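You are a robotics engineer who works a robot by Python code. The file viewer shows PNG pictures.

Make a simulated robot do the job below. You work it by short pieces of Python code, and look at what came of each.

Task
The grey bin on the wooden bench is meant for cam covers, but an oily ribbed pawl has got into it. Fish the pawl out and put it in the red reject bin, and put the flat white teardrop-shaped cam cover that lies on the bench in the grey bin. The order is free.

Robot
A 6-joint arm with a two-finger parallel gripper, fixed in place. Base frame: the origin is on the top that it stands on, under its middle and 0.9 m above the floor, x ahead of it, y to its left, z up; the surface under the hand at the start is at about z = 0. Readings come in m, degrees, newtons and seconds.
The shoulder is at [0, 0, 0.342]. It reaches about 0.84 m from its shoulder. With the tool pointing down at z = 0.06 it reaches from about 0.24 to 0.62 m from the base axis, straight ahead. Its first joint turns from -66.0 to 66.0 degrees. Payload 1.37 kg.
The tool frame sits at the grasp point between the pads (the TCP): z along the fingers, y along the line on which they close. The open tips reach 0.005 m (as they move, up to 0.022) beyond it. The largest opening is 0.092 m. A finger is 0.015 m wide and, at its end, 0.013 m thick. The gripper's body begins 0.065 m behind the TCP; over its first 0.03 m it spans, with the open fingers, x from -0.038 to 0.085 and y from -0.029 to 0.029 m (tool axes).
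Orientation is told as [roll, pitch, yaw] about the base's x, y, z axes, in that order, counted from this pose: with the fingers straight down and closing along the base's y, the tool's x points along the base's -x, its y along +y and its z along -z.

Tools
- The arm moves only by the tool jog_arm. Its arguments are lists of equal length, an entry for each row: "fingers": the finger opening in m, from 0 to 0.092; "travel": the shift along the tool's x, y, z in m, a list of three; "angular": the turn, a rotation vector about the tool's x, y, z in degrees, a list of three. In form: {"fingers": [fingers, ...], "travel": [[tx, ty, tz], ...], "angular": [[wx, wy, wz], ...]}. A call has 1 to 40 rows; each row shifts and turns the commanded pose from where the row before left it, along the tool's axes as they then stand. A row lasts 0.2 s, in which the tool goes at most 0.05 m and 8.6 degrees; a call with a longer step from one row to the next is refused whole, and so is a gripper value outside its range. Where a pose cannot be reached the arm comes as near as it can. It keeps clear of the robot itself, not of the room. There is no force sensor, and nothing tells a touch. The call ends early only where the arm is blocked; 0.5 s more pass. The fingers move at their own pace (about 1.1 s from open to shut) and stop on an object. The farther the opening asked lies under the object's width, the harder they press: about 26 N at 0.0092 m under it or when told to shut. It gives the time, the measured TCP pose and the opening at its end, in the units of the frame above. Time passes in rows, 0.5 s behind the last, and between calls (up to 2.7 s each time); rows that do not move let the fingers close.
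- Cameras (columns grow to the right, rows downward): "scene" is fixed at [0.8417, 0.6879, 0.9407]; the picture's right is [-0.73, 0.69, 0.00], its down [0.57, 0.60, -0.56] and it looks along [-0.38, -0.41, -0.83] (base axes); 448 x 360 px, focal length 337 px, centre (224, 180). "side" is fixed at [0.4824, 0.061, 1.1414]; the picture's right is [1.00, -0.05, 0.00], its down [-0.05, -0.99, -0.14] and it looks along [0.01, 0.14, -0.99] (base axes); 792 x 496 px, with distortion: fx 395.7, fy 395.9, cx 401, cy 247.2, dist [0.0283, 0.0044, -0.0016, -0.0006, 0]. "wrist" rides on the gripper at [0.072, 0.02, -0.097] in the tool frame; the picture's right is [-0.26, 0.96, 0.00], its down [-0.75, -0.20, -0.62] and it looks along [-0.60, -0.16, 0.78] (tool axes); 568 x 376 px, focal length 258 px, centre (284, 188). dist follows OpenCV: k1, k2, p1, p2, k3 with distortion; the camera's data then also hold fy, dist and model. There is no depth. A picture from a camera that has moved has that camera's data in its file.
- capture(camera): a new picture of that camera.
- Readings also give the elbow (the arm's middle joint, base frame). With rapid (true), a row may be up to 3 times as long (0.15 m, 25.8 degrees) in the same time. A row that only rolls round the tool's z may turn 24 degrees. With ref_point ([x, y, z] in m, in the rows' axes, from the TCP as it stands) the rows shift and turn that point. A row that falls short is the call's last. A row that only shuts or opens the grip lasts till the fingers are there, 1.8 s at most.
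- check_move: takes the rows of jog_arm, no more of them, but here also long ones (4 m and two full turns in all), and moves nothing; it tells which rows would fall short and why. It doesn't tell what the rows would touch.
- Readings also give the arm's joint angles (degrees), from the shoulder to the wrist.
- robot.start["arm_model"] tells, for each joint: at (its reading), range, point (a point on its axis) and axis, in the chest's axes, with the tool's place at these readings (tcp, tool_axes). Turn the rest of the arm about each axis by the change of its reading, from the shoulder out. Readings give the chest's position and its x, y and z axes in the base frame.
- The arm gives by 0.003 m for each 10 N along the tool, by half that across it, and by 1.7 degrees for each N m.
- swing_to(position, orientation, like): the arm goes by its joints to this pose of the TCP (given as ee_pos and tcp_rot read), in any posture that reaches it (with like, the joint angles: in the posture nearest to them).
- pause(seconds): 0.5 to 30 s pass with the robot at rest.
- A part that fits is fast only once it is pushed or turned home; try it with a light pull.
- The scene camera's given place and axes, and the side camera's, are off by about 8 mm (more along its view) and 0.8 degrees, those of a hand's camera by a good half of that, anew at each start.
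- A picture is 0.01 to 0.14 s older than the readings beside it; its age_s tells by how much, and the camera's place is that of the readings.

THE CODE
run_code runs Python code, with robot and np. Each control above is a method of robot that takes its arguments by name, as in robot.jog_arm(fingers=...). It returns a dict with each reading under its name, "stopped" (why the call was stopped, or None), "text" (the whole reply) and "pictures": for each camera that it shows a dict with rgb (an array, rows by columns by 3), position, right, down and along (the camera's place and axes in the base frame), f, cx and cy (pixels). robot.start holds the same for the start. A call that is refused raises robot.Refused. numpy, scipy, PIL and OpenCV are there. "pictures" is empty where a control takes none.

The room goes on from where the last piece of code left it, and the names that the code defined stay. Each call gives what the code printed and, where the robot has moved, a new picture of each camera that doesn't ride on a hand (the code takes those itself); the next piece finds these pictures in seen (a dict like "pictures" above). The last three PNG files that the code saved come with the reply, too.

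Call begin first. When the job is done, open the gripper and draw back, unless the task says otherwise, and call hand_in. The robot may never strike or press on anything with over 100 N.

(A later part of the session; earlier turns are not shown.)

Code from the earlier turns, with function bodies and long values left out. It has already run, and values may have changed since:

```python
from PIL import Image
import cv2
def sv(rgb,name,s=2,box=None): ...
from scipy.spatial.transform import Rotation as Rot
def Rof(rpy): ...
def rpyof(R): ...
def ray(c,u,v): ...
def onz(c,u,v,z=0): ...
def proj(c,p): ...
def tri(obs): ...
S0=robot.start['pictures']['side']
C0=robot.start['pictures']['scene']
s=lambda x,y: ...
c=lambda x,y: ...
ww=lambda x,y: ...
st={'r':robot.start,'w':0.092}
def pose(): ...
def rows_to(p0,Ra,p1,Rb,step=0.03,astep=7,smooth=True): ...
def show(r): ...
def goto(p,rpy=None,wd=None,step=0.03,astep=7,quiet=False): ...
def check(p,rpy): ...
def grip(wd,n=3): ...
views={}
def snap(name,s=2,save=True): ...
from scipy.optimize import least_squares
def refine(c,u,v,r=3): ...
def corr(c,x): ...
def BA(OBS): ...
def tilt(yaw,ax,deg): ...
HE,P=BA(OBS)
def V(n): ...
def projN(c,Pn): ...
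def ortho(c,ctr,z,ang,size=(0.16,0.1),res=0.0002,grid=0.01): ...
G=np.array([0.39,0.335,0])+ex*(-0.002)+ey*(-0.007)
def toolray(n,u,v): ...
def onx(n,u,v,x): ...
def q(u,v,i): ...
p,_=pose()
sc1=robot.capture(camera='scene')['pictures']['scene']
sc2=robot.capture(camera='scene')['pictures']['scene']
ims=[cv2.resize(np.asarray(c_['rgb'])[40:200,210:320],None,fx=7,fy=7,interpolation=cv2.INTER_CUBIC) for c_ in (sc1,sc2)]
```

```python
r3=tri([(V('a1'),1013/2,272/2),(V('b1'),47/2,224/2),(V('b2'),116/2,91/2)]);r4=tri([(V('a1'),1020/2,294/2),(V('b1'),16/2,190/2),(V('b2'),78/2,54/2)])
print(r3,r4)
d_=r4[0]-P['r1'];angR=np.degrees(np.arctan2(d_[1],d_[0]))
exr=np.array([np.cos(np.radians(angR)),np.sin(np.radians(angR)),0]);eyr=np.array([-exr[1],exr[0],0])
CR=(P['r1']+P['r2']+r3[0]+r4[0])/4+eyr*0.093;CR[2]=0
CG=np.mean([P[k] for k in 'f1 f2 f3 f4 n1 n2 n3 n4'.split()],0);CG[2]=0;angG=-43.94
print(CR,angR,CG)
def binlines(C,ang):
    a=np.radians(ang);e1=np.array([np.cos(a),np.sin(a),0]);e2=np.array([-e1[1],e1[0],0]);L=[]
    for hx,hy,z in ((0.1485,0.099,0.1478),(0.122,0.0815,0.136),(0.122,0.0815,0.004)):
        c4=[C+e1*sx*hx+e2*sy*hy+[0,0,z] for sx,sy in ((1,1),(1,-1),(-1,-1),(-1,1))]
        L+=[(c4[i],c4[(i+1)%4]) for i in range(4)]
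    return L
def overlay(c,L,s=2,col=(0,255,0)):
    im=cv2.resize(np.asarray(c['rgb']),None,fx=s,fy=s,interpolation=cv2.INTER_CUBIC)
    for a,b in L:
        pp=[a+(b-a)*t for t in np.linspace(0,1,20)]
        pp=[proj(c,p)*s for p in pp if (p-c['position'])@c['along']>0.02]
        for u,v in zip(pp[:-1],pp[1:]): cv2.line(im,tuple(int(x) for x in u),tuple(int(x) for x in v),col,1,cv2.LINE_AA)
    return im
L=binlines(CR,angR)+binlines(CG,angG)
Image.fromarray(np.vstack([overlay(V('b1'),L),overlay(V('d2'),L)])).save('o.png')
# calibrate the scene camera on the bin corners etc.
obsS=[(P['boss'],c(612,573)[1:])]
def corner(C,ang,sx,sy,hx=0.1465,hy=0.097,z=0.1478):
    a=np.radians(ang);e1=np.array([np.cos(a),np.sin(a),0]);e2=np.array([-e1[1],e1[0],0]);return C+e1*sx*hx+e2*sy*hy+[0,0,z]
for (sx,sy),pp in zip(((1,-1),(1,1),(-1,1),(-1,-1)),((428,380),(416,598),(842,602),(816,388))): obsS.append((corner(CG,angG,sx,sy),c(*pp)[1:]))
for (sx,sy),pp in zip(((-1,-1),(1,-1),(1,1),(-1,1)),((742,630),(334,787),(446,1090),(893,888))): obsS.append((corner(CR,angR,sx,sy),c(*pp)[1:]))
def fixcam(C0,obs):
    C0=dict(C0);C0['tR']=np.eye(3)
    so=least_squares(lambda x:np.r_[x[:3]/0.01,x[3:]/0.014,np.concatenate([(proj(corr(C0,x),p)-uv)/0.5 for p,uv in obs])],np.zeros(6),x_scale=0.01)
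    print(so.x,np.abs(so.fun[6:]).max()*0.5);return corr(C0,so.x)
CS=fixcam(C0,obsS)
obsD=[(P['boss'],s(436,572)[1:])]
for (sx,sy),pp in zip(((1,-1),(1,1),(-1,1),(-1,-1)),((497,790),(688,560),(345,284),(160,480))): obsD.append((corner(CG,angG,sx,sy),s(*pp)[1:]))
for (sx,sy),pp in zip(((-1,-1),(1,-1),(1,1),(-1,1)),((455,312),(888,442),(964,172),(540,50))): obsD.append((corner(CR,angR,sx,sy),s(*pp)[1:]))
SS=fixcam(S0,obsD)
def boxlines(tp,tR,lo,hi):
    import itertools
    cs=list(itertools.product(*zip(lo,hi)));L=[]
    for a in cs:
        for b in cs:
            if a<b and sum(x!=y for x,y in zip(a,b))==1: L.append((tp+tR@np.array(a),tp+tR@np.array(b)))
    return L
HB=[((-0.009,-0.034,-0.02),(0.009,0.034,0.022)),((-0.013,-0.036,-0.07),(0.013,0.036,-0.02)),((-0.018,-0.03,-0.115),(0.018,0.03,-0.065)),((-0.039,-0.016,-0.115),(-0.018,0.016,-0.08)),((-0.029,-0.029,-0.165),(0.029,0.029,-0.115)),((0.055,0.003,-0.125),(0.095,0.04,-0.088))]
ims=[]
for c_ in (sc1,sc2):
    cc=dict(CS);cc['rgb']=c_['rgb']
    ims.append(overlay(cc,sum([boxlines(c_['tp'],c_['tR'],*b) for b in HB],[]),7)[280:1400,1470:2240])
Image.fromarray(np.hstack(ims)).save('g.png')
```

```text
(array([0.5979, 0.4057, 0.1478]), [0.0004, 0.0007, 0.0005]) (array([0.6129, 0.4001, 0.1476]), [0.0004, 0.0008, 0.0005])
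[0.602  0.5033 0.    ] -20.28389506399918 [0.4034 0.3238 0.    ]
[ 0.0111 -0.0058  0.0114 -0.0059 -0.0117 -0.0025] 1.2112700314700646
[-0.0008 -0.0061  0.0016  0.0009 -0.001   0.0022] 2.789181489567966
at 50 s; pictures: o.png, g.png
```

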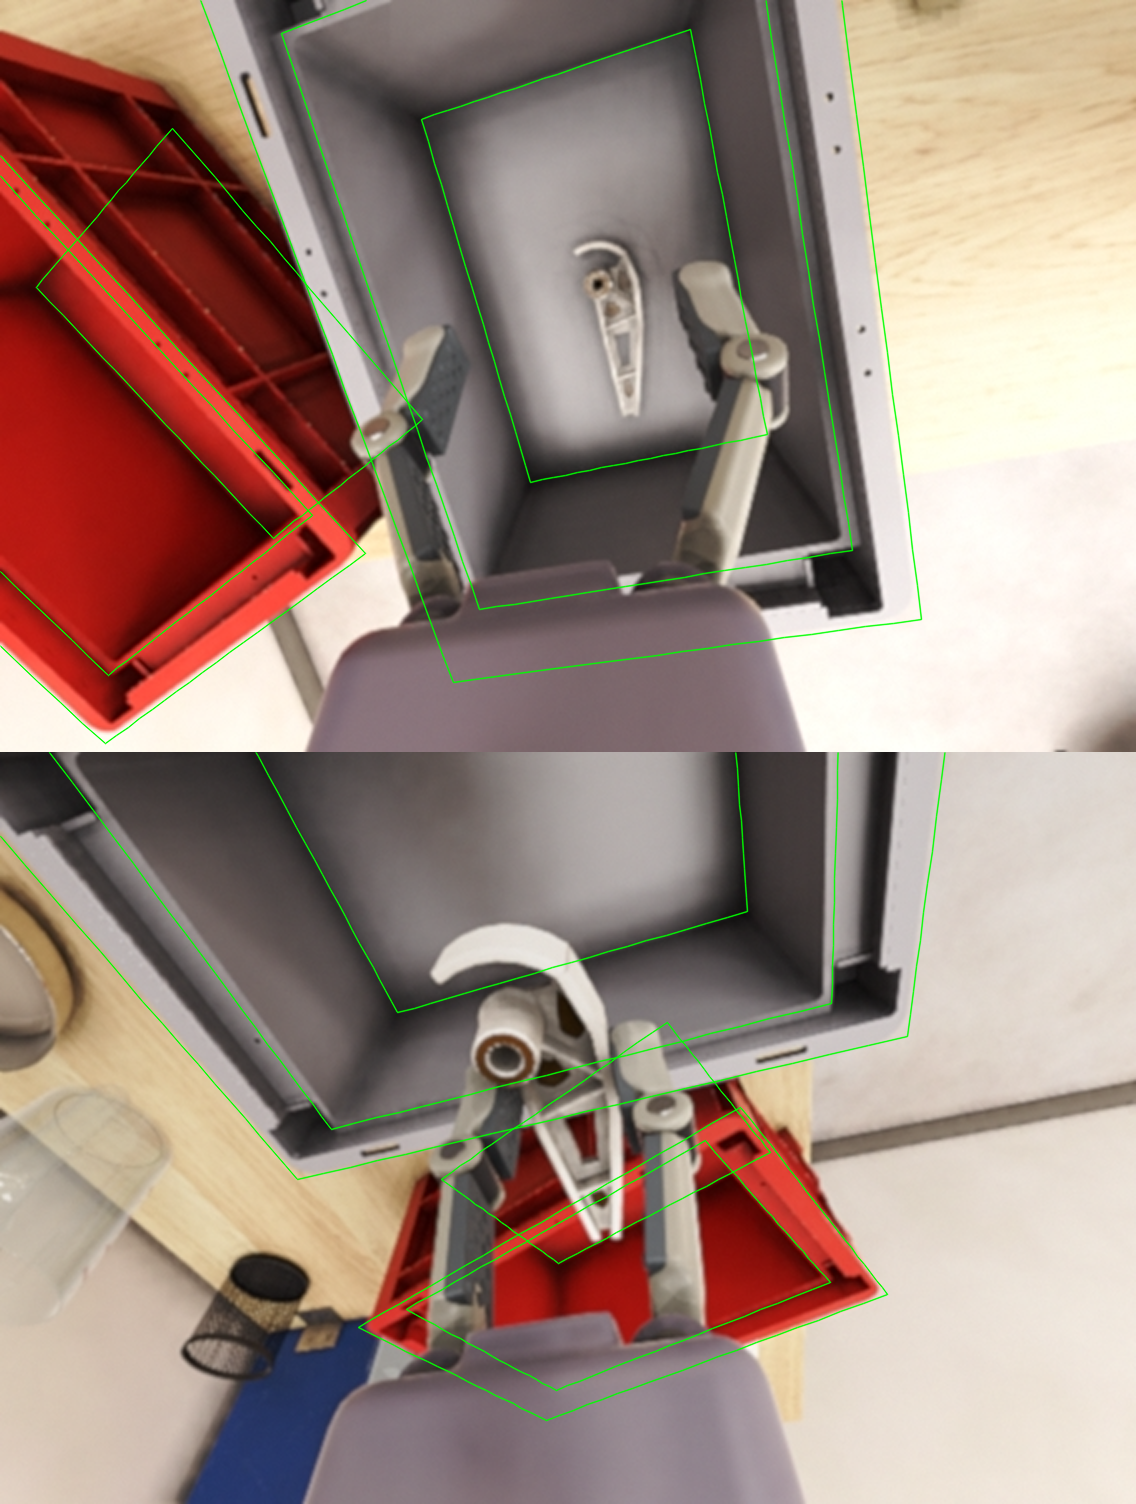

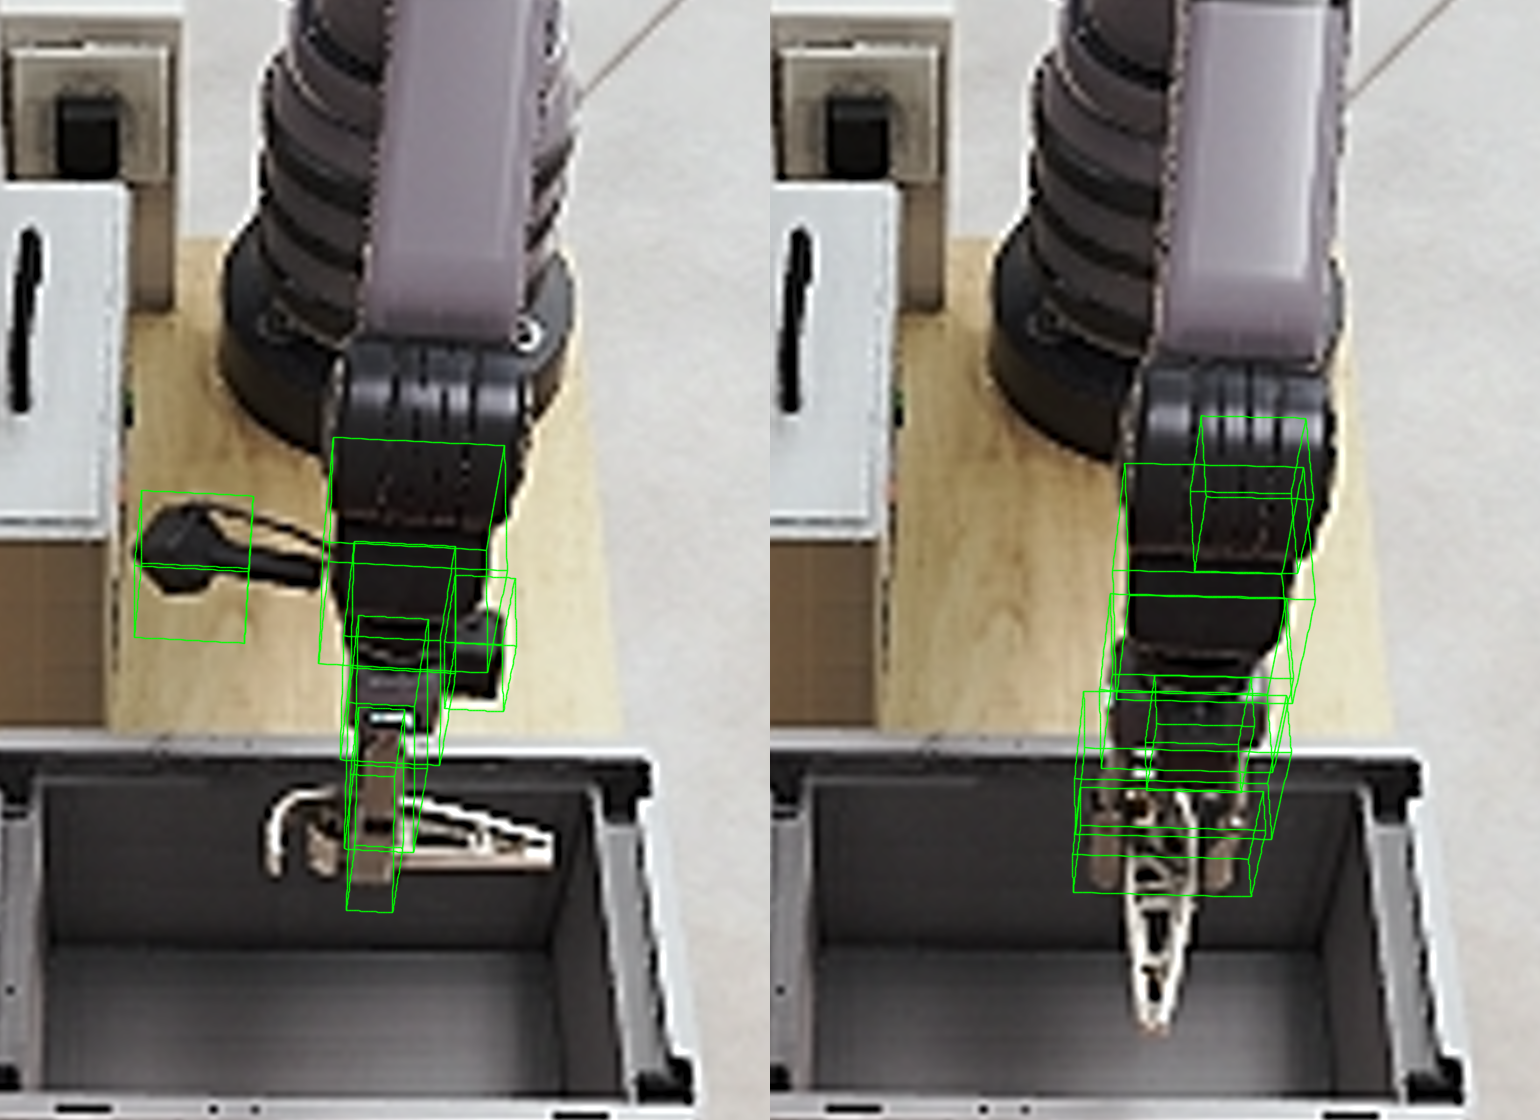

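```python
from scipy.optimize import minimize
import itertools
def boxpts(lo,hi,d=0.006):
    ax=[np.linspace(a,b,max(2,int((b-a)/d)+1)) for a,b in zip(lo,hi)]
    g=np.array(np.meshgrid(*ax,indexing='ij')).reshape(3,-1).T
    m=sum((np.isclose(g[:,i],lo[i])|np.isclose(g[:,i],hi[i])).astype(int) for i in range(3))
    return g[m>=1]
HP=np.vstack([boxpts(*b) for b in HB]+[boxpts((0.02,-0.005,-0.125),(0.06,0.03,-0.095))])
PAWL=np.vstack([boxpts((-0.071,-0.008,0.008),(-0.03,0.013,0.026)),boxpts((-0.03,-0.015,0.008),(0.008,0.015,0.026)),boxpts((0.008,-0.022,0.0),(0.046,0.016,0.026))])
def sdbox(q,lo,hi):
    d=np.maximum(np.array(lo)-q,q-np.array(hi));return np.linalg.norm(np.maximum(d,0),axis=1)+np.minimum(d.max(1),0)
def sdbin(Pn,C,ang):
    a=np.radians(ang);q=(Pn-C)@np.array([[np.cos(a),-np.sin(a),0],[np.sin(a),np.cos(a),0],[0,0,1]]);q[:,:2]=np.abs(q[:,:2])
    return np.min([sdbox(q,(0.12,-1,-1),(0.15,0.1,0.137)),sdbox(q,(-1,0.08,-1),(0.15,0.1,0.137)),sdbox(q,(0.134,-1,-1),(0.15,0.1,0.148)),sdbox(q,(-1,0.085,-1),(0.15,0.1,0.148)),sdbox(q,(-1,-1,-1),(0.15,0.1,0.005))],0)
SH=np.array([0,0,0.342])
def clear(p,R,held=PAWL):
    Wc=p-R[:,2]*0.194;u=(Wc-SH)/np.linalg.norm(Wc-SH)
    fa=Wc-np.outer(np.linspace(0,0.25,14),u)
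    h=p+HP@R.T
    out=[sdbin(h,CR,angR).min(),sdbin(h,CG,angG).min(),sdbin(fa[:1],CR,angR).min()-0.047,min(sdbin(fa,CR,angR).min(),sdbin(fa,CG,angG).min())-0.04]
    out.append(sdbin(p+held@R.T,CR,angR).min() if held is not None else 1)
    return np.array(out),np.linalg.norm(Wc-SH)
def Rlean(az,th,spin):
    ax=np.array([np.sin(np.radians(az)),-np.cos(np.radians(az)),0])
    return Rot.from_rotvec(ax*np.radians(th)).as_matrix()@Rof([0,0,spin])
res_=[]
for yaw in (45,70,100,130,160,190,-135,-110,-80,-50,-20,10):
    best=None
    for th0 in (30,45):
        f=lambda x:(x[:3]/100+Rlean(x[3],x[4],yaw)@[-0.003,0,0.017])[2]*100
        def cons(x):
            cl,dd=clear(x[:3]/100,Rlean(x[3],x[4],yaw));return np.r_[cl-0.007,0.640-dd]*100
        so=minimize(f,[54,52,13,50,th0],constraints={'type':'ineq','fun':cons},method='COBYLA',options={'maxiter':500,'rhobeg':1.5})
        if cons(so.x).min()>-0.05 and (best is None or so.fun<best.fun): best=so
    if best is not None:
        R=Rlean(best.x[3],best.x[4],yaw);p=best.x[:3]/100
        print(yaw,'com',round(best.fun,2),'low',round((p+PAWL@R.T)[:,2].min(),3),best.x,*clear(p,R));res_.append((yaw,best.x))
```

```text
45 com 10.67 low 0.075 [52.4471 50.2739 12.039  53.8052 27.6438] [0.007  0.007  0.0979 0.1049 0.007 ] 0.6399999999999937
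70 com 10.54 low 0.075 [52.3319 49.9961 11.9398 47.6691 26.2622] [0.007  0.007  0.0987 0.1057 0.007 ] 0.639999999999973
100 com 10.56 low 0.077 [53.7957 51.9467 11.8685 39.0389 35.1131] [0.007  0.007  0.0824 0.0894 0.0075] 0.6399999999048785
130 com 9.45 low 0.077 [55.4451 51.634  10.7611 38.8975 39.6209] [0.007  0.0381 0.0625 0.0695 0.0071] 0.6399643064891393
160 com 8.69 low 0.049 [55.6179 51.9285 10.0631 38.8251 41.5165] [0.007  0.0403 0.0515 0.0585 0.007 ] 0.6399999903872008
190 com 8.75 low 0.038 [54.6728 52.0565 10.2355 36.2798 39.0933] [0.007  0.0415 0.058  0.065  0.007 ] 0.639999994593961
-135 com 9.22 low 0.048 [53.1318 51.0961 10.8275 51.7309 31.7015] [0.007  0.045  0.0791 0.0861 0.007 ] 0.6400000000058105
-110 com 9.36 low 0.05 [53.0565 51.3415 10.9515 51.5099 32.048 ] [0.007  0.0435 0.0796 0.0866 0.007 ] 0.6399999882428519
-80 com 9.3 low 0.058 [53.3381 51.2838 10.8365 51.0581 32.9042] [0.0071 0.0459 0.0771 0.0841 0.0094] 0.6394340647440094
-50 com 8.62 low 0.066 [54.2097 52.6459  9.9416 42.201  39.1215] [0.007  0.0483 0.0552 0.0622 0.007 ] 0.6400000000012079
-20 com 8.58 low 0.054 [53.7075 52.2102  9.8726 43.6882 36.3453] [0.007  0.0417 0.0603 0.0673 0.007 ] 0.6400000000031836
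10 com 10.15 low 0.066 [53.526  51.4571 11.4434 50.6329 33.374 ] [0.007  0.0152 0.0821 0.0891 0.007 ] 0.6399999986682274
at 50 s; pictures: none, as the robot has not moved
```

```python
yaw=188
def cons(x):
    cl,dd=clear(x[:3]/100,Rlean(x[3],x[4],yaw));return np.r_[cl-0.008,0.640-dd]*100
f=lambda x:(x[:3]/100+Rlean(x[3],x[4],yaw)@[-0.02,0,0.017])[2]*100
so=minimize(f,[54.6,52,10.3,36,39],constraints={'type':'ineq','fun':cons},method='COBYLA',options={'maxiter':800,'rhobeg':1.0})
RR=Rlean(so.x[3],so.x[4],yaw);PR=so.x[:3]/100
print(so.x,clear(PR,RR),(PR+PAWL@RR.T)[:,2].min(),rpyof(RR))
goto([0.405,0.335,0.24],[0,0,120],step=0.012,astep=5)
goto([0.41,0.345,0.24],[0,0,yaw],step=0.012,astep=5)
PA=PR+np.array([0.004,0.006,0.145])
def pathclear(p0,Ra,p1,Rb,held=PAWL):
    rv=Rot.from_matrix(Ra.T@Rb).as_rotvec()
    o=[clear(p0+(p1-p0)*t,Ra@Rot.from_rotvec(rv*t).as_matrix(),held) for t in np.linspace(0,1,21)]
    print('min clear',np.min([a for a,b in o],0),'max reach',max(b for a,b in o))
pathclear(*pose(),PA,RR);pathclear(PA,RR,PR,RR)
p0,Ra=pose();T,A=rows_to(p0,Ra,PA,RR,0.03,6,False);T2,A2=rows_to(PA,RR,PR,RR,0.01,6,False)
print(robot.check_move(fingers=[0.012]*len(T+T2),travel=T+T2,angular=A+A2)['text'])
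```

```text
[54.8411 51.9911 10.3445 35.7307 39.4248] (array([0.008 , 0.0419, 0.0584, 0.0654, 0.008 ]), np.float64(0.6400000001014942)) 0.03960860218671286 [ -20.9345   34.2028 -178.5065]
t 53.8 pos [0.4057, 0.3356, 0.2397] rot [0.0, 0.1, 119.8] w 0.0271 q [-39.6, 45.8, 0.0, 79.2, -0.1, 55.0, -80.2] stopped None
t 57.3 pos [0.4086, 0.3444, 0.2392] rot [-0.1, -0.3, -171.8] w 0.0271 q [-40.0, 47.3, 0.0, 76.0, 0.3, 56.9, -148.4] stopped None
min clear [0.0671 0.0672 0.2033 0.1894 0.0422] max reach 0.6433640555352309
min clear [0.008  0.0419 0.0584 0.0654 0.008 ] max reach 0.6433640555352309
every row is in reach
at 57 s; pictures: scene, side
```

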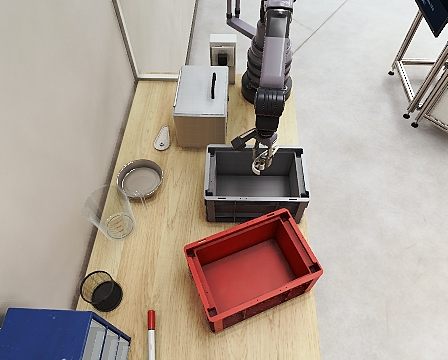

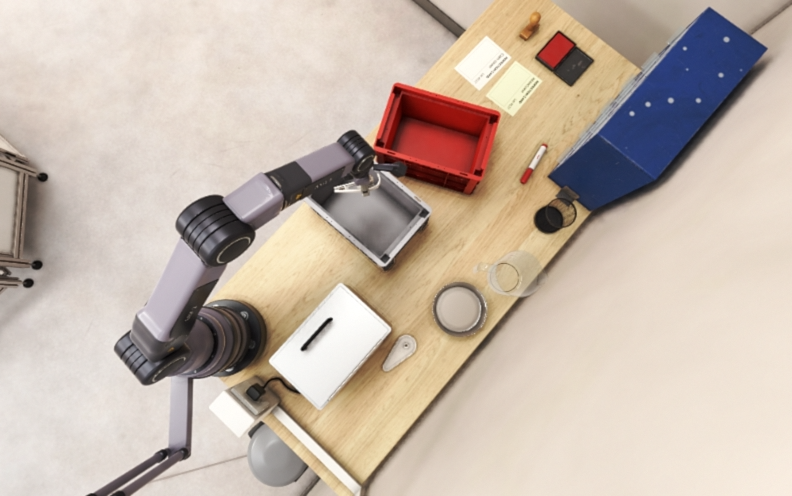

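```python
PA=PR+np.array([-0.002,0.0,0.14])
print(clear(PA,RR))
goto([0.43,0.36,0.25],rpyof(RR),step=0.012,astep=4);snap('e0',save=False)
goto(PA,rpyof(RR),step=0.012,astep=4);snap('e1',save=False)
Image.fromarray(overlay(V('e1'),binlines(CR,angR))).save('o.png')
```

```text
(array([0.0895, 0.1379, 0.1984, 0.1869, 0.0462]), np.float64(0.6344879375922917))
t 60.3 pos [0.4309, 0.36, 0.2499] rot [-19.6, 32.8, -177.6] w 0.0271 q [-41.0, 38.0, 0.0, 103.6, -74.0, 3.4, -74.4] stopped None
t 65.0 pos [0.5465, 0.5194, 0.2445] rot [-20.9, 34.2, -178.3] w 0.0271 q [-45.2, 71.7, 0.0, 30.9, -9.8, 38.7, -137.4] stopped None
at 65 s; pictures: scene, side, o.png
```

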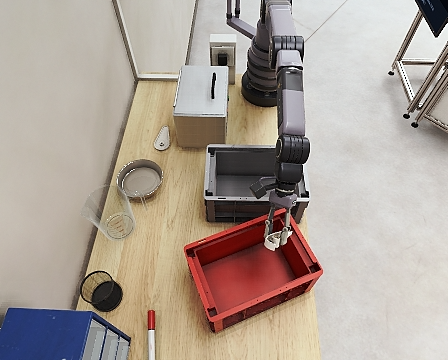

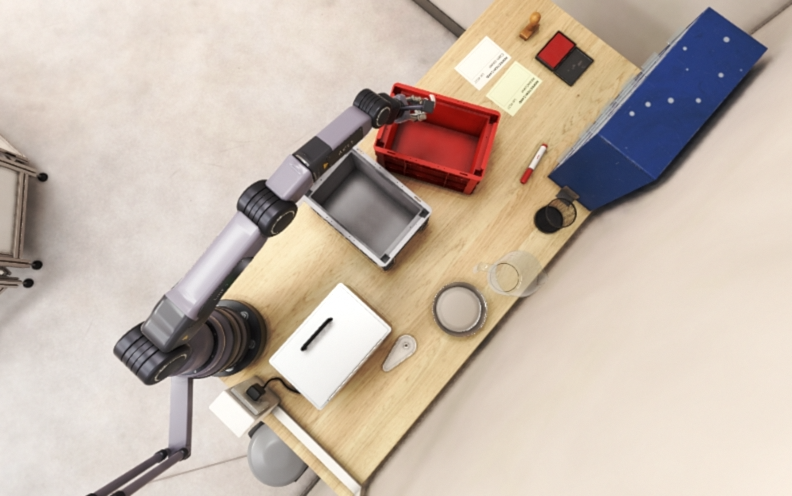

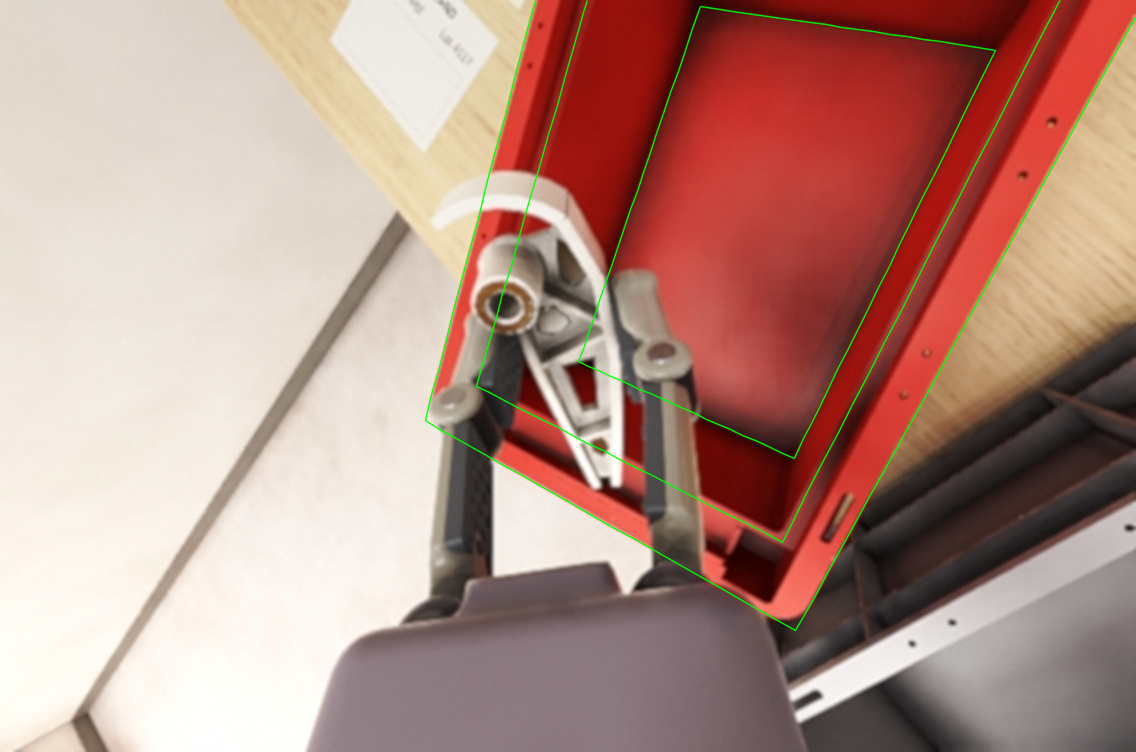

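```python
goto(PR+[0.001,0.001,0.03],rpyof(RR),step=0.01);snap('e2',save=False);print(clear(*pose()))
cl,dd=clear(*pose())
if st['r']['stopped'] is None and cl.min()>0.005:
    goto(PR+[0,0,0.002],rpyof(RR),step=0.005);snap('e3',save=False);print(clear(*pose()))
    Image.fromarray(overlay(V('e3'),binlines(CR,angR))).save('o.png')
sc=robot.capture(camera='scene')['pictures']['scene'];sv(sc['rgb'],'c.png',5,(170,130,340,340))
```

```text
t 68.5 pos [0.5489, 0.5203, 0.1332] rot [-20.9, 34.2, -178.4] w 0.0271 q [-45.0, 83.6, 0.0, 26.5, -11.6, 31.4, -135.2] stopped None
(array([0.0228, 0.0604, 0.088 , 0.095 , 0.0084]), np.float64(0.6371846105850321))
t 71.0 pos [0.5489, 0.5185, 0.1057] rot [-21.0, 34.5, -178.9] w 0.0271 q [-45.0, 87.4, 0.0, 23.8, -12.6, 30.1, -133.9] stopped None
(array([0.0075, 0.042 , 0.06  , 0.067 , 0.0089]), np.float64(0.6384737478123985))
at 72 s; pictures: scene, side, o.png, c.png
```

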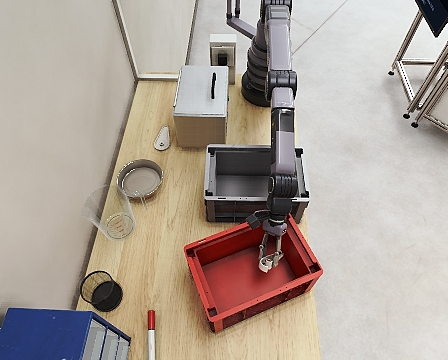

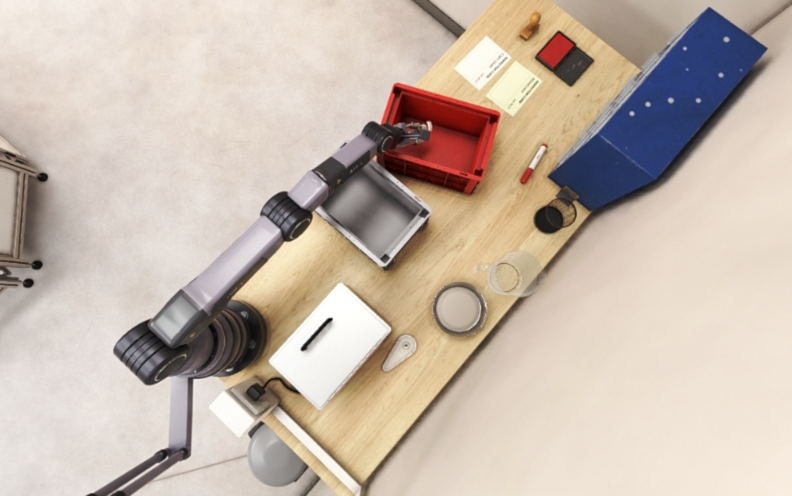

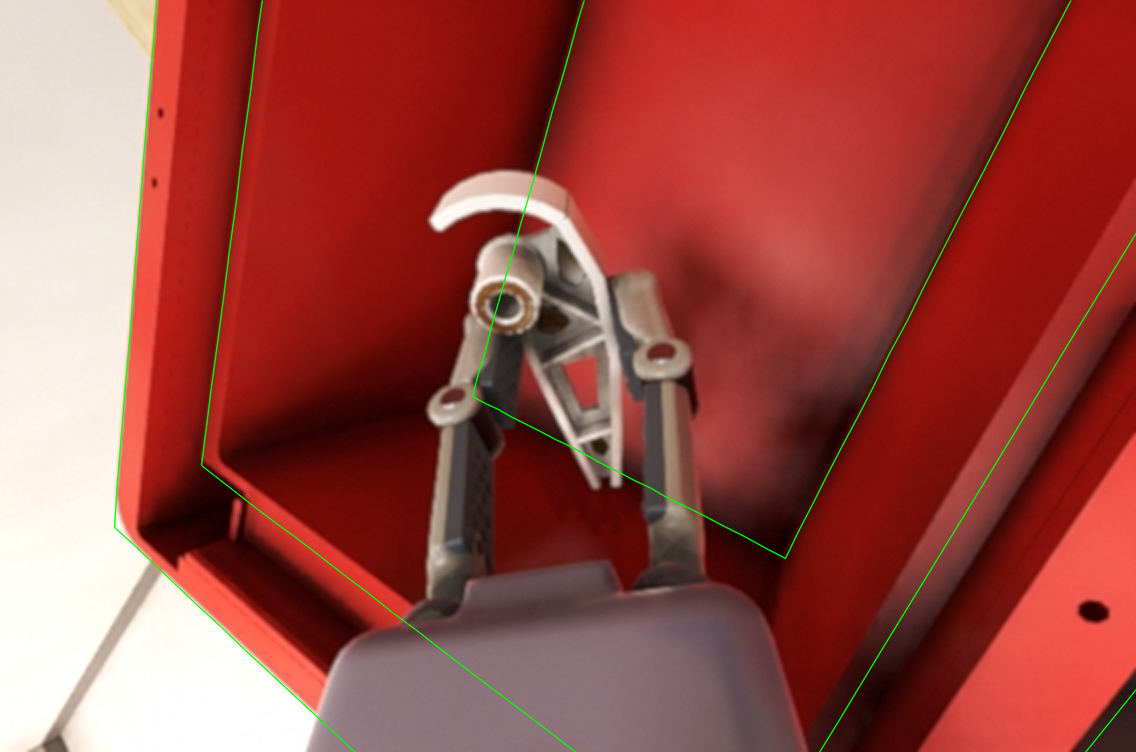

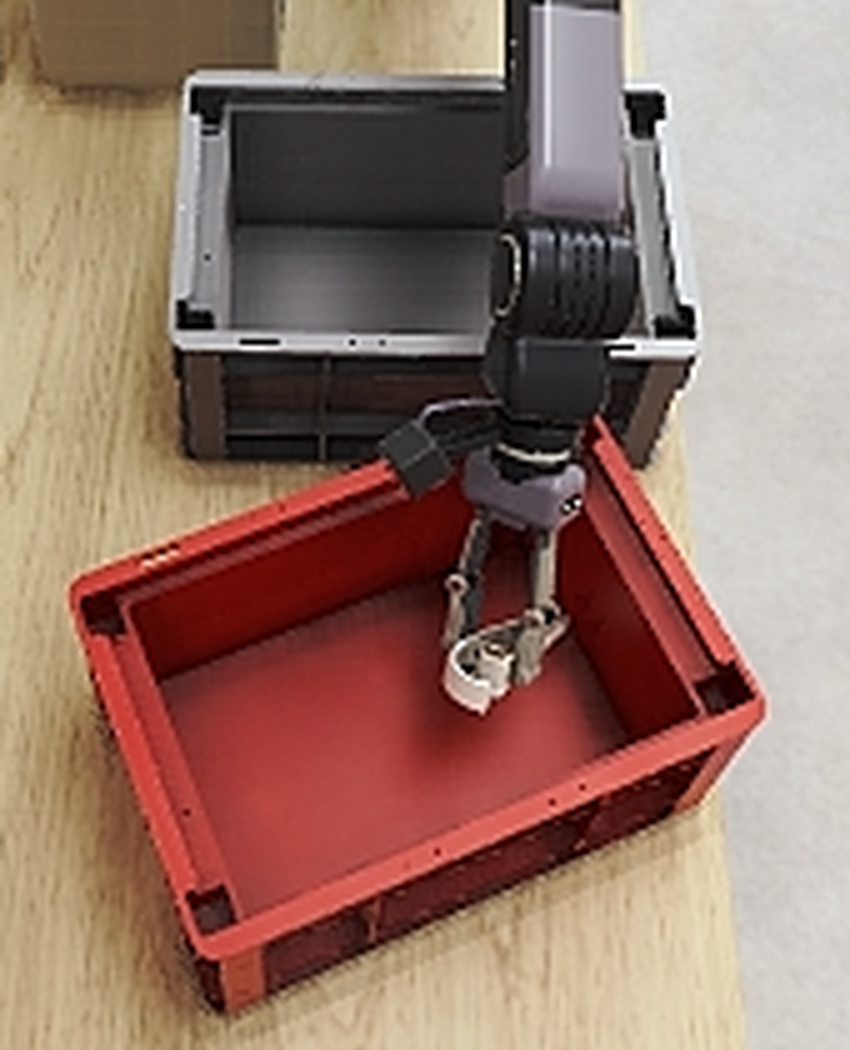

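```python
grip(0.031,4);grip(0.042,4);st['r']=robot.pause(seconds=1);snap('e4')
```

```text
t 72.7 pos [0.5488, 0.5185, 0.1056] rot [-21.0, 34.5, -178.9] w 0.0307 q [-45.1, 87.4, 0.0, 23.8, -12.6, 30.1, -133.9] stopped None
t 73.9 pos [0.5488, 0.5185, 0.1056] rot [-21.0, 34.5, -178.9] w 0.042 q [-45.1, 87.4, 0.0, 23.8, -12.6, 30.1, -133.9] stopped None
at 75 s; pictures: scene, side, e4.png
```

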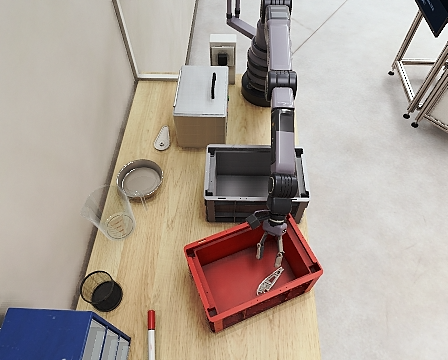

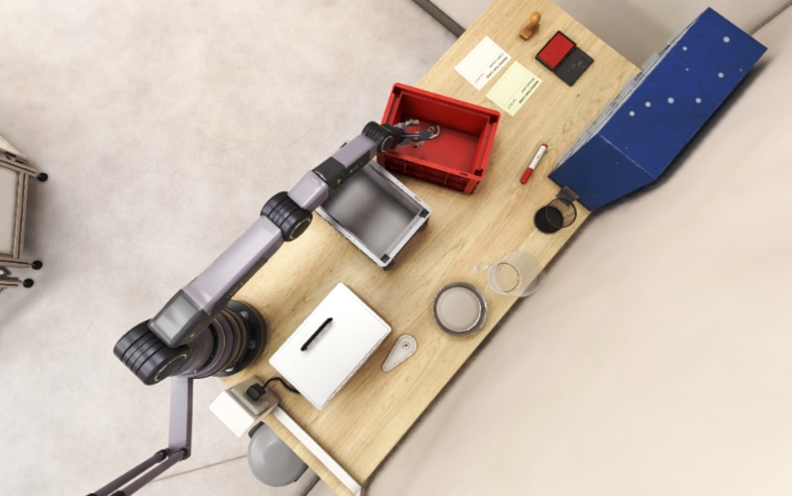

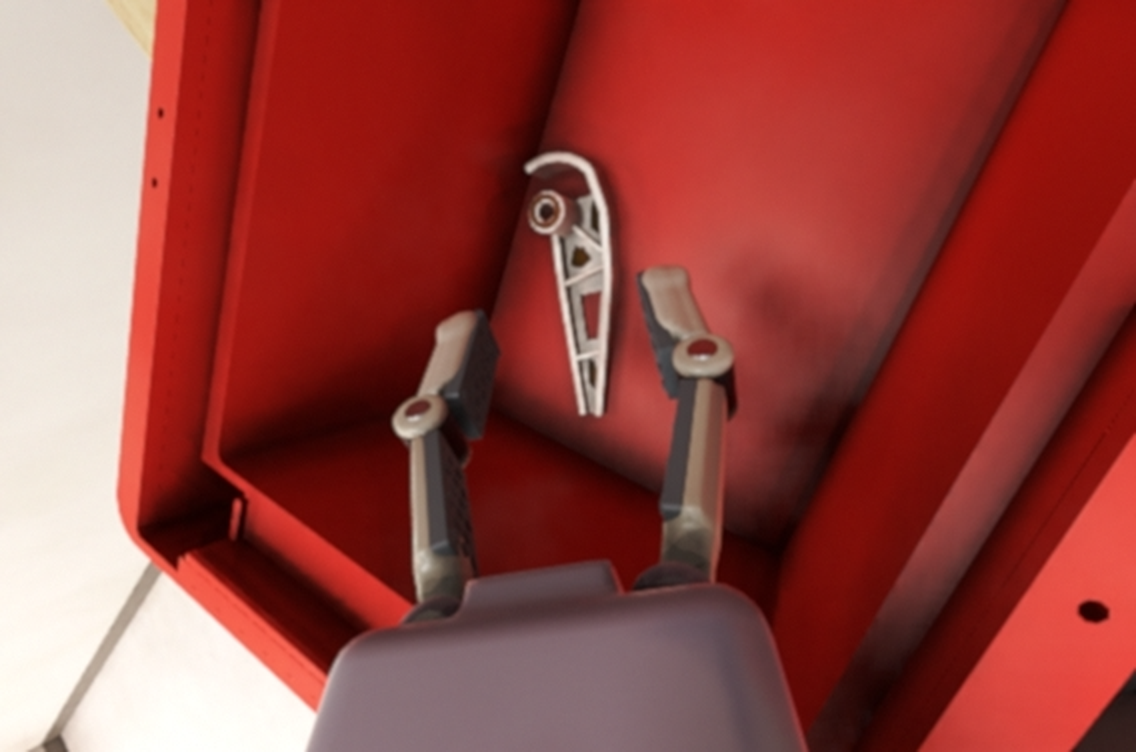

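```python
pathclear(*pose(),PA+[0,0,0.01],RR,None)
goto(PA+[0,0,0.01],rpyof(RR),step=0.015)
goto([0.42,0.36,0.30],[0,0,170],step=0.025,astep=5)
goto([0.47,0.15,0.30],[0,0,60],step=0.03,astep=8)
goto([0.47,-0.07,0.28],[0,0,-20],wd=0.07,step=0.03,astep=8);snap('h1')
goto([0.47,-0.07,0.28],[0,0,-75],step=0.03,astep=8);snap('h2')
goto([0.47,-0.07,0.26],[0,0,-135],step=0.03,astep=8);snap('h3')
```

```text
min clear [0.0076 0.0421 0.06   0.067  1.    ] max reach 0.6385438359836628
t 78.1 pos [0.5456, 0.5216, 0.2522] rot [-20.9, 33.8, -178.9] w 0.042 q [-45.2, 72.6, 0.0, 27.0, -9.0, 42.0, -137.8] stopped None
t 80.7 pos [0.4192, 0.3595, 0.3] rot [-0.1, 0.2, 170.1] w 0.042 q [-40.6, 45.9, 0.0, 65.7, -0.2, 68.1, -129.3] stopped None
t 84.4 pos [0.4716, 0.1508, 0.2988] rot [0.1, -0.1, 59.8] w 0.042 q [-17.6, 36.6, 0.0, 84.2, 0.1, 59.2, -42.3] stopped None
t 87.3 pos [0.4733, -0.0713, 0.2827] rot [0.1, -0.1, -20.0] w 0.0702 q [8.7, 35.4, 0.0, 90.6, 0.1, 53.8, 11.2] stopped None
t 89.9 pos [0.4682, -0.0705, 0.2792] rot [-0.1, -0.1, -74.6] w 0.0702 q [8.5, 35.0, 0.0, 92.1, -0.1, 52.9, 66.3] stopped None
t 92.9 pos [0.4707, -0.0688, 0.2594] rot [-0.1, -0.1, -135.3] w 0.0702 q [8.4, 37.0, 0.0, 92.7, 0.0, 50.4, 126.8] stopped None
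at 93 s; pictures: scene, side, h1.png, h2.png, h3.png
```

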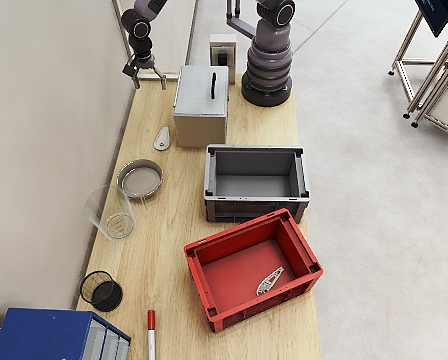

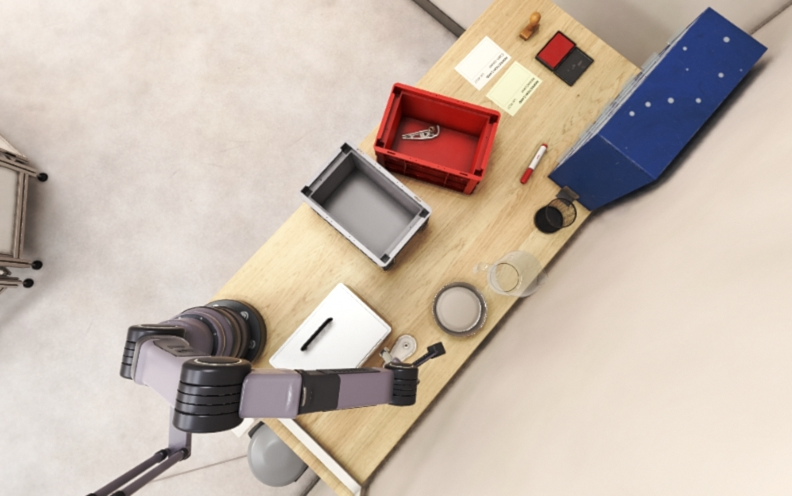

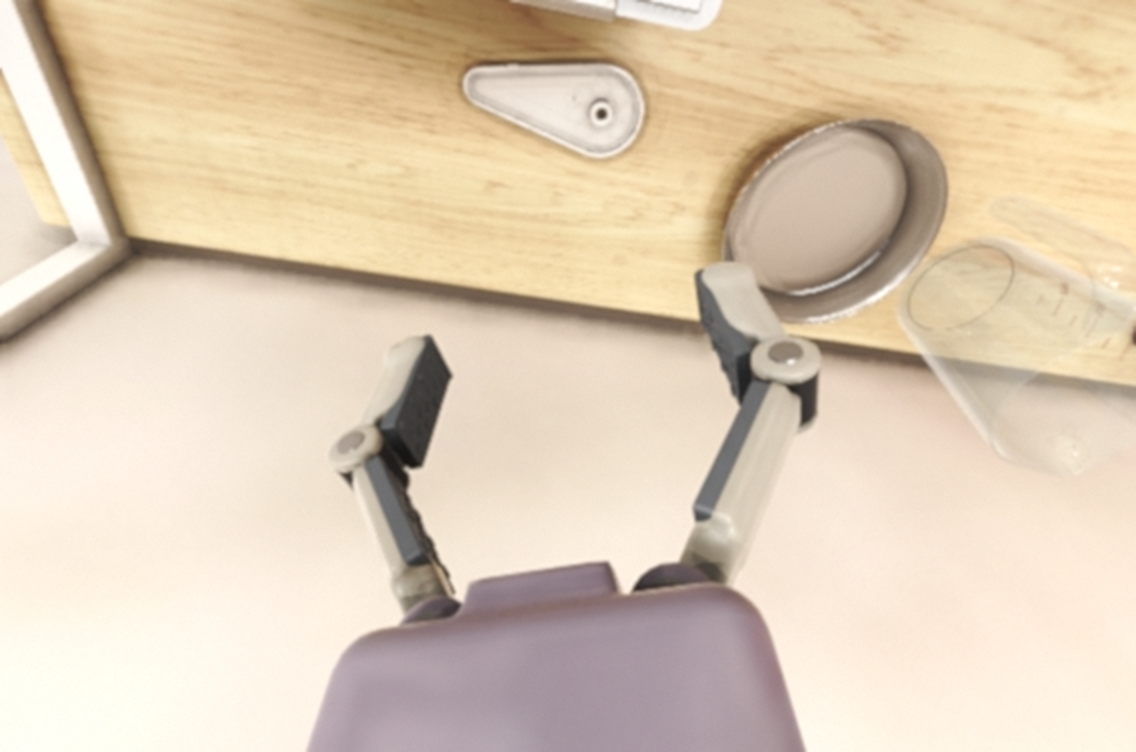

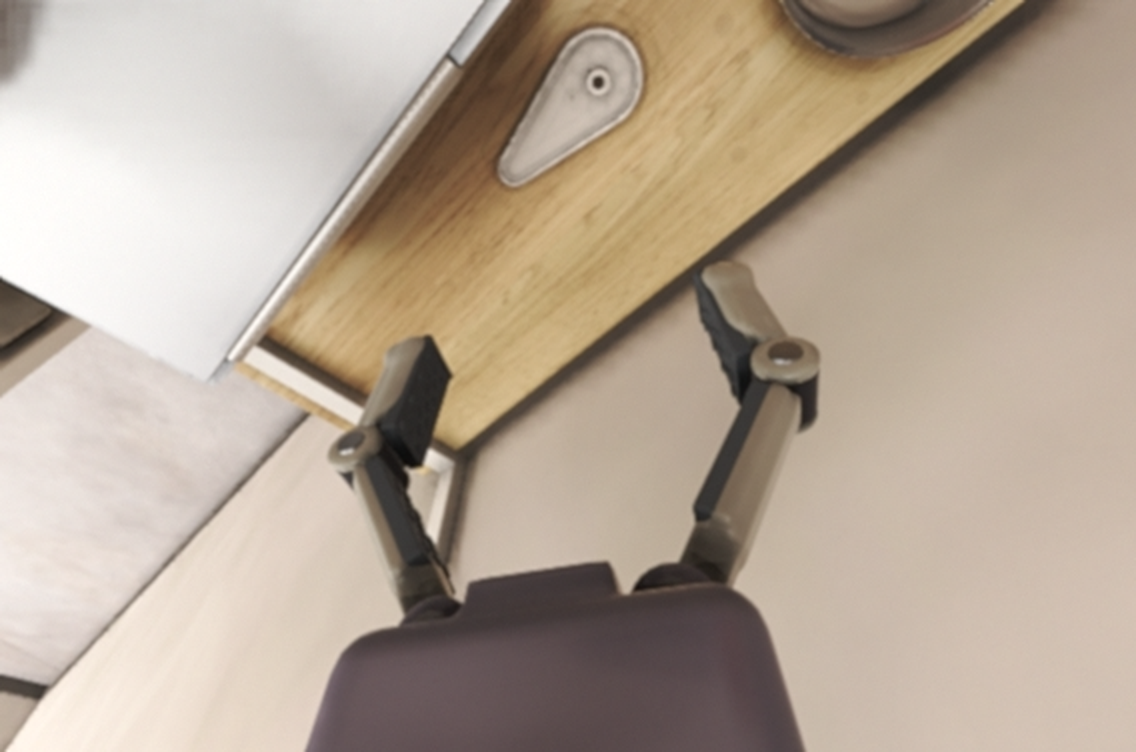

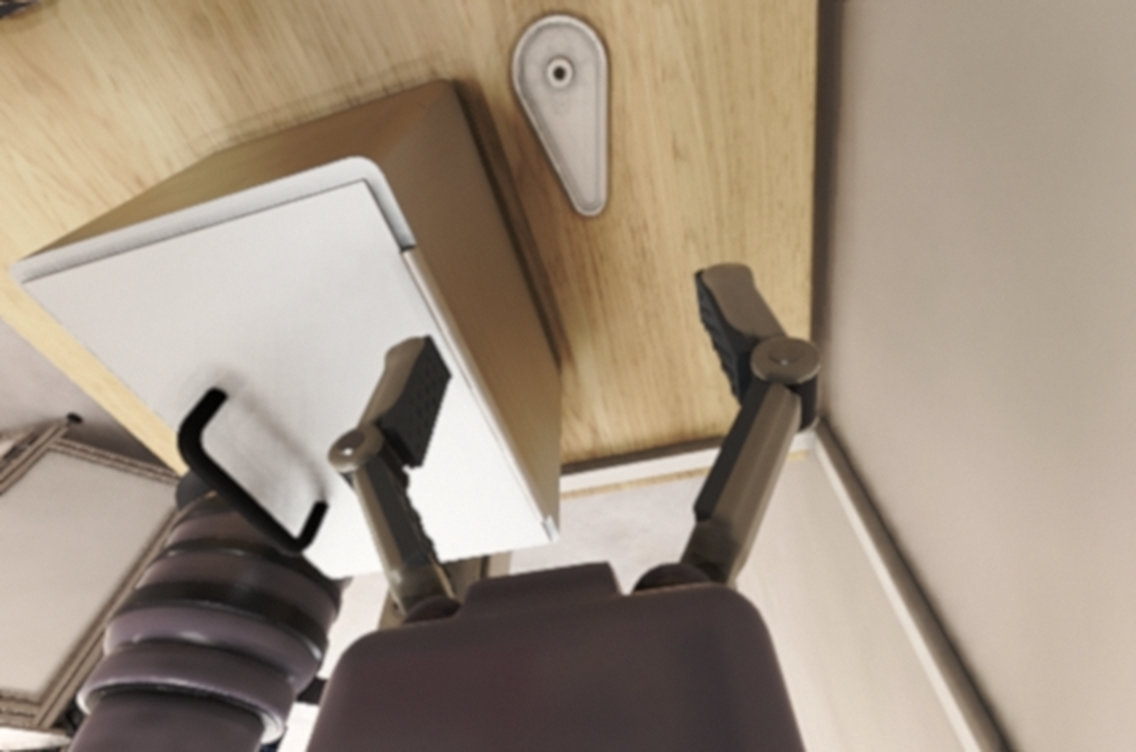

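```python
def T3(o): return tri([(V(n),u/2,v/2) for n,u,v in o])
hole=T3([('h1',601,114),('h2',598,82),('h3',560,73)]);print('hole',hole)
hg1=T3([('h1',614,18),('h2',459,63),('h3',411,248)]);print('hinge1',hg1)
hg2=T3([('h2',236,362),('h3',550,517)]);print('hinge2',hg2)
print('wall foot',[onz(V('h3'),u/2,v/2,0) for u,v in ((815,20),(812,300))])
print('box foot',[onz(V('h3'),u/2,v/2,0.008) for u,v in ((455,85),(560,370))])
print('box top',[onz(V('h3'),u/2,v/2,hg1[0][2]) for u,v in ((383,175),(555,535))])
H=hole[0]
ims=[ortho(V(n),(H[0]-0.015,H[1]-0.015),0.008,45,(0.15,0.12)) for n in ['h1','h2','h3']]
ims.append(ortho(V('h3'),(H[0]-0.015,H[1]-0.015),0.0,45,(0.15,0.12)))
Image.fromarray(np.vstack([np.hstack(ims[i:i+2]) for i in (0,2)])).save('o.png')
```

```text
hole (array([ 0.4897, -0.0542,  0.0154]), [0.0008, 0.0004, 0.0004])
hinge1 (array([ 0.4332, -0.0226,  0.1791]), [0.0017, 0.0012, 0.0005])
hinge2 (array([ 0.3004, -0.1535,  0.1726]), [0.0004, 0.0004])
wall foot [array([ 0.584 , -0.1711,  0.    ]), array([ 0.4473, -0.3101, -0.    ])]
box foot [array([ 0.4516, -0.0017,  0.008 ]), array([ 0.2893, -0.1641,  0.008 ])]
box top [array([ 0.4545, -0.0047,  0.1791]), array([ 0.2943, -0.1602,  0.1791])]
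at 93 s; pictures: o.png
```

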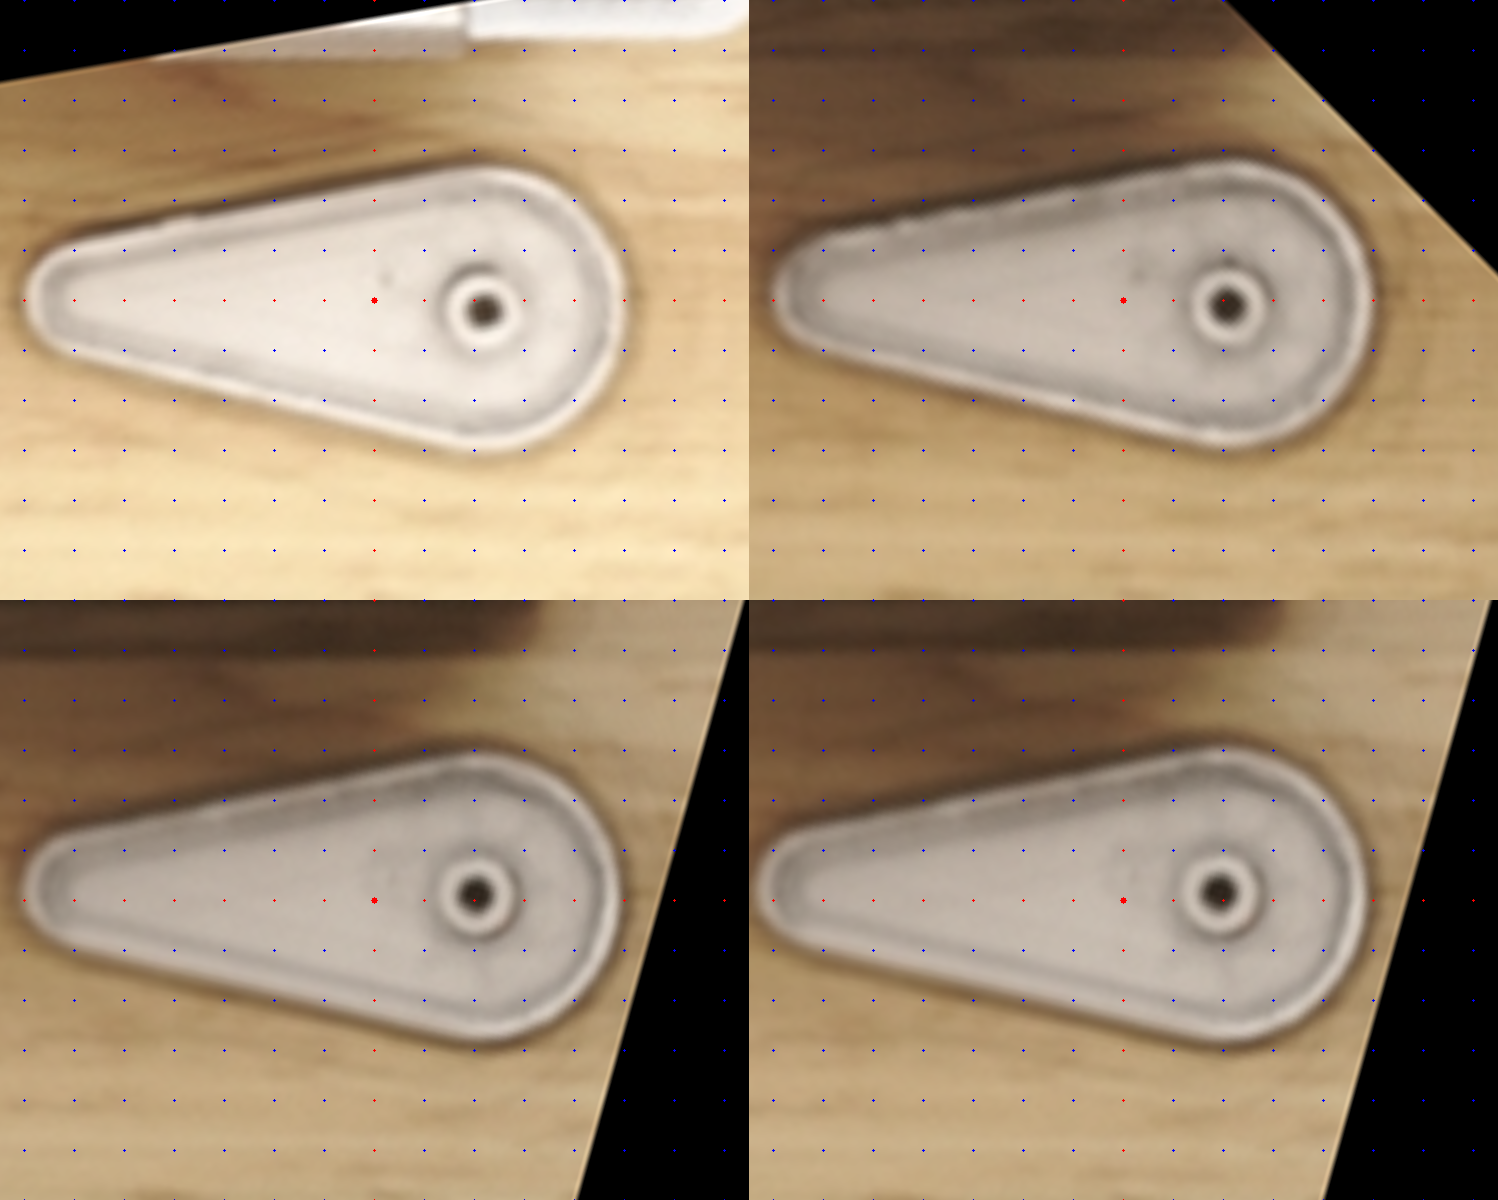

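```python
a_=np.radians(44);cx_=np.array([np.cos(a_),np.sin(a_),0]);cn=np.array([cx_[1],-cx_[0],0])
GC=np.array([H[0],H[1],0])-cx_*0.004
goto(GC+cn*0.015+[0,0,0.24],[0,0,-136],wd=0.069,step=0.02)
goto(GC+cn*0.015+[0,0,0.11],[0,0,-136],step=0.02);snap('h4',save=False)
goto(GC+cn*0.002+[0,0,0.055],[0,0,-136],step=0.012);snap('h5')
ims=[ortho(V(n),(H[0],H[1]),0.012,44,(0.15,0.12)) for n in ['h1','h3','h4','h5']]
Image.fromarray(np.vstack([np.hstack(ims[i:i+2]) for i in (0,2)])).save('o.png')
```

```text
t 94.6 pos [0.497, -0.0677, 0.2396] rot [-0.1, -0.2, -136.2] w 0.0688 q [7.8, 42.3, 0.0, 86.4, 0.0, 51.5, 128.3] stopped None
t 96.8 pos [0.4976, -0.0678, 0.1105] rot [0.1, 0.2, -135.8] w 0.0688 q [7.7, 56.0, 0.0, 88.9, 0.1, 34.9, 128.0] stopped None
t 98.9 pos [0.4876, -0.0583, 0.0552] rot [0.1, 0.2, -135.8] w 0.0688 q [6.8, 62.0, 0.0, 89.8, 0.1, 28.0, 128.8] stopped None
at 99 s; pictures: scene, side, h5.png, o.png
```

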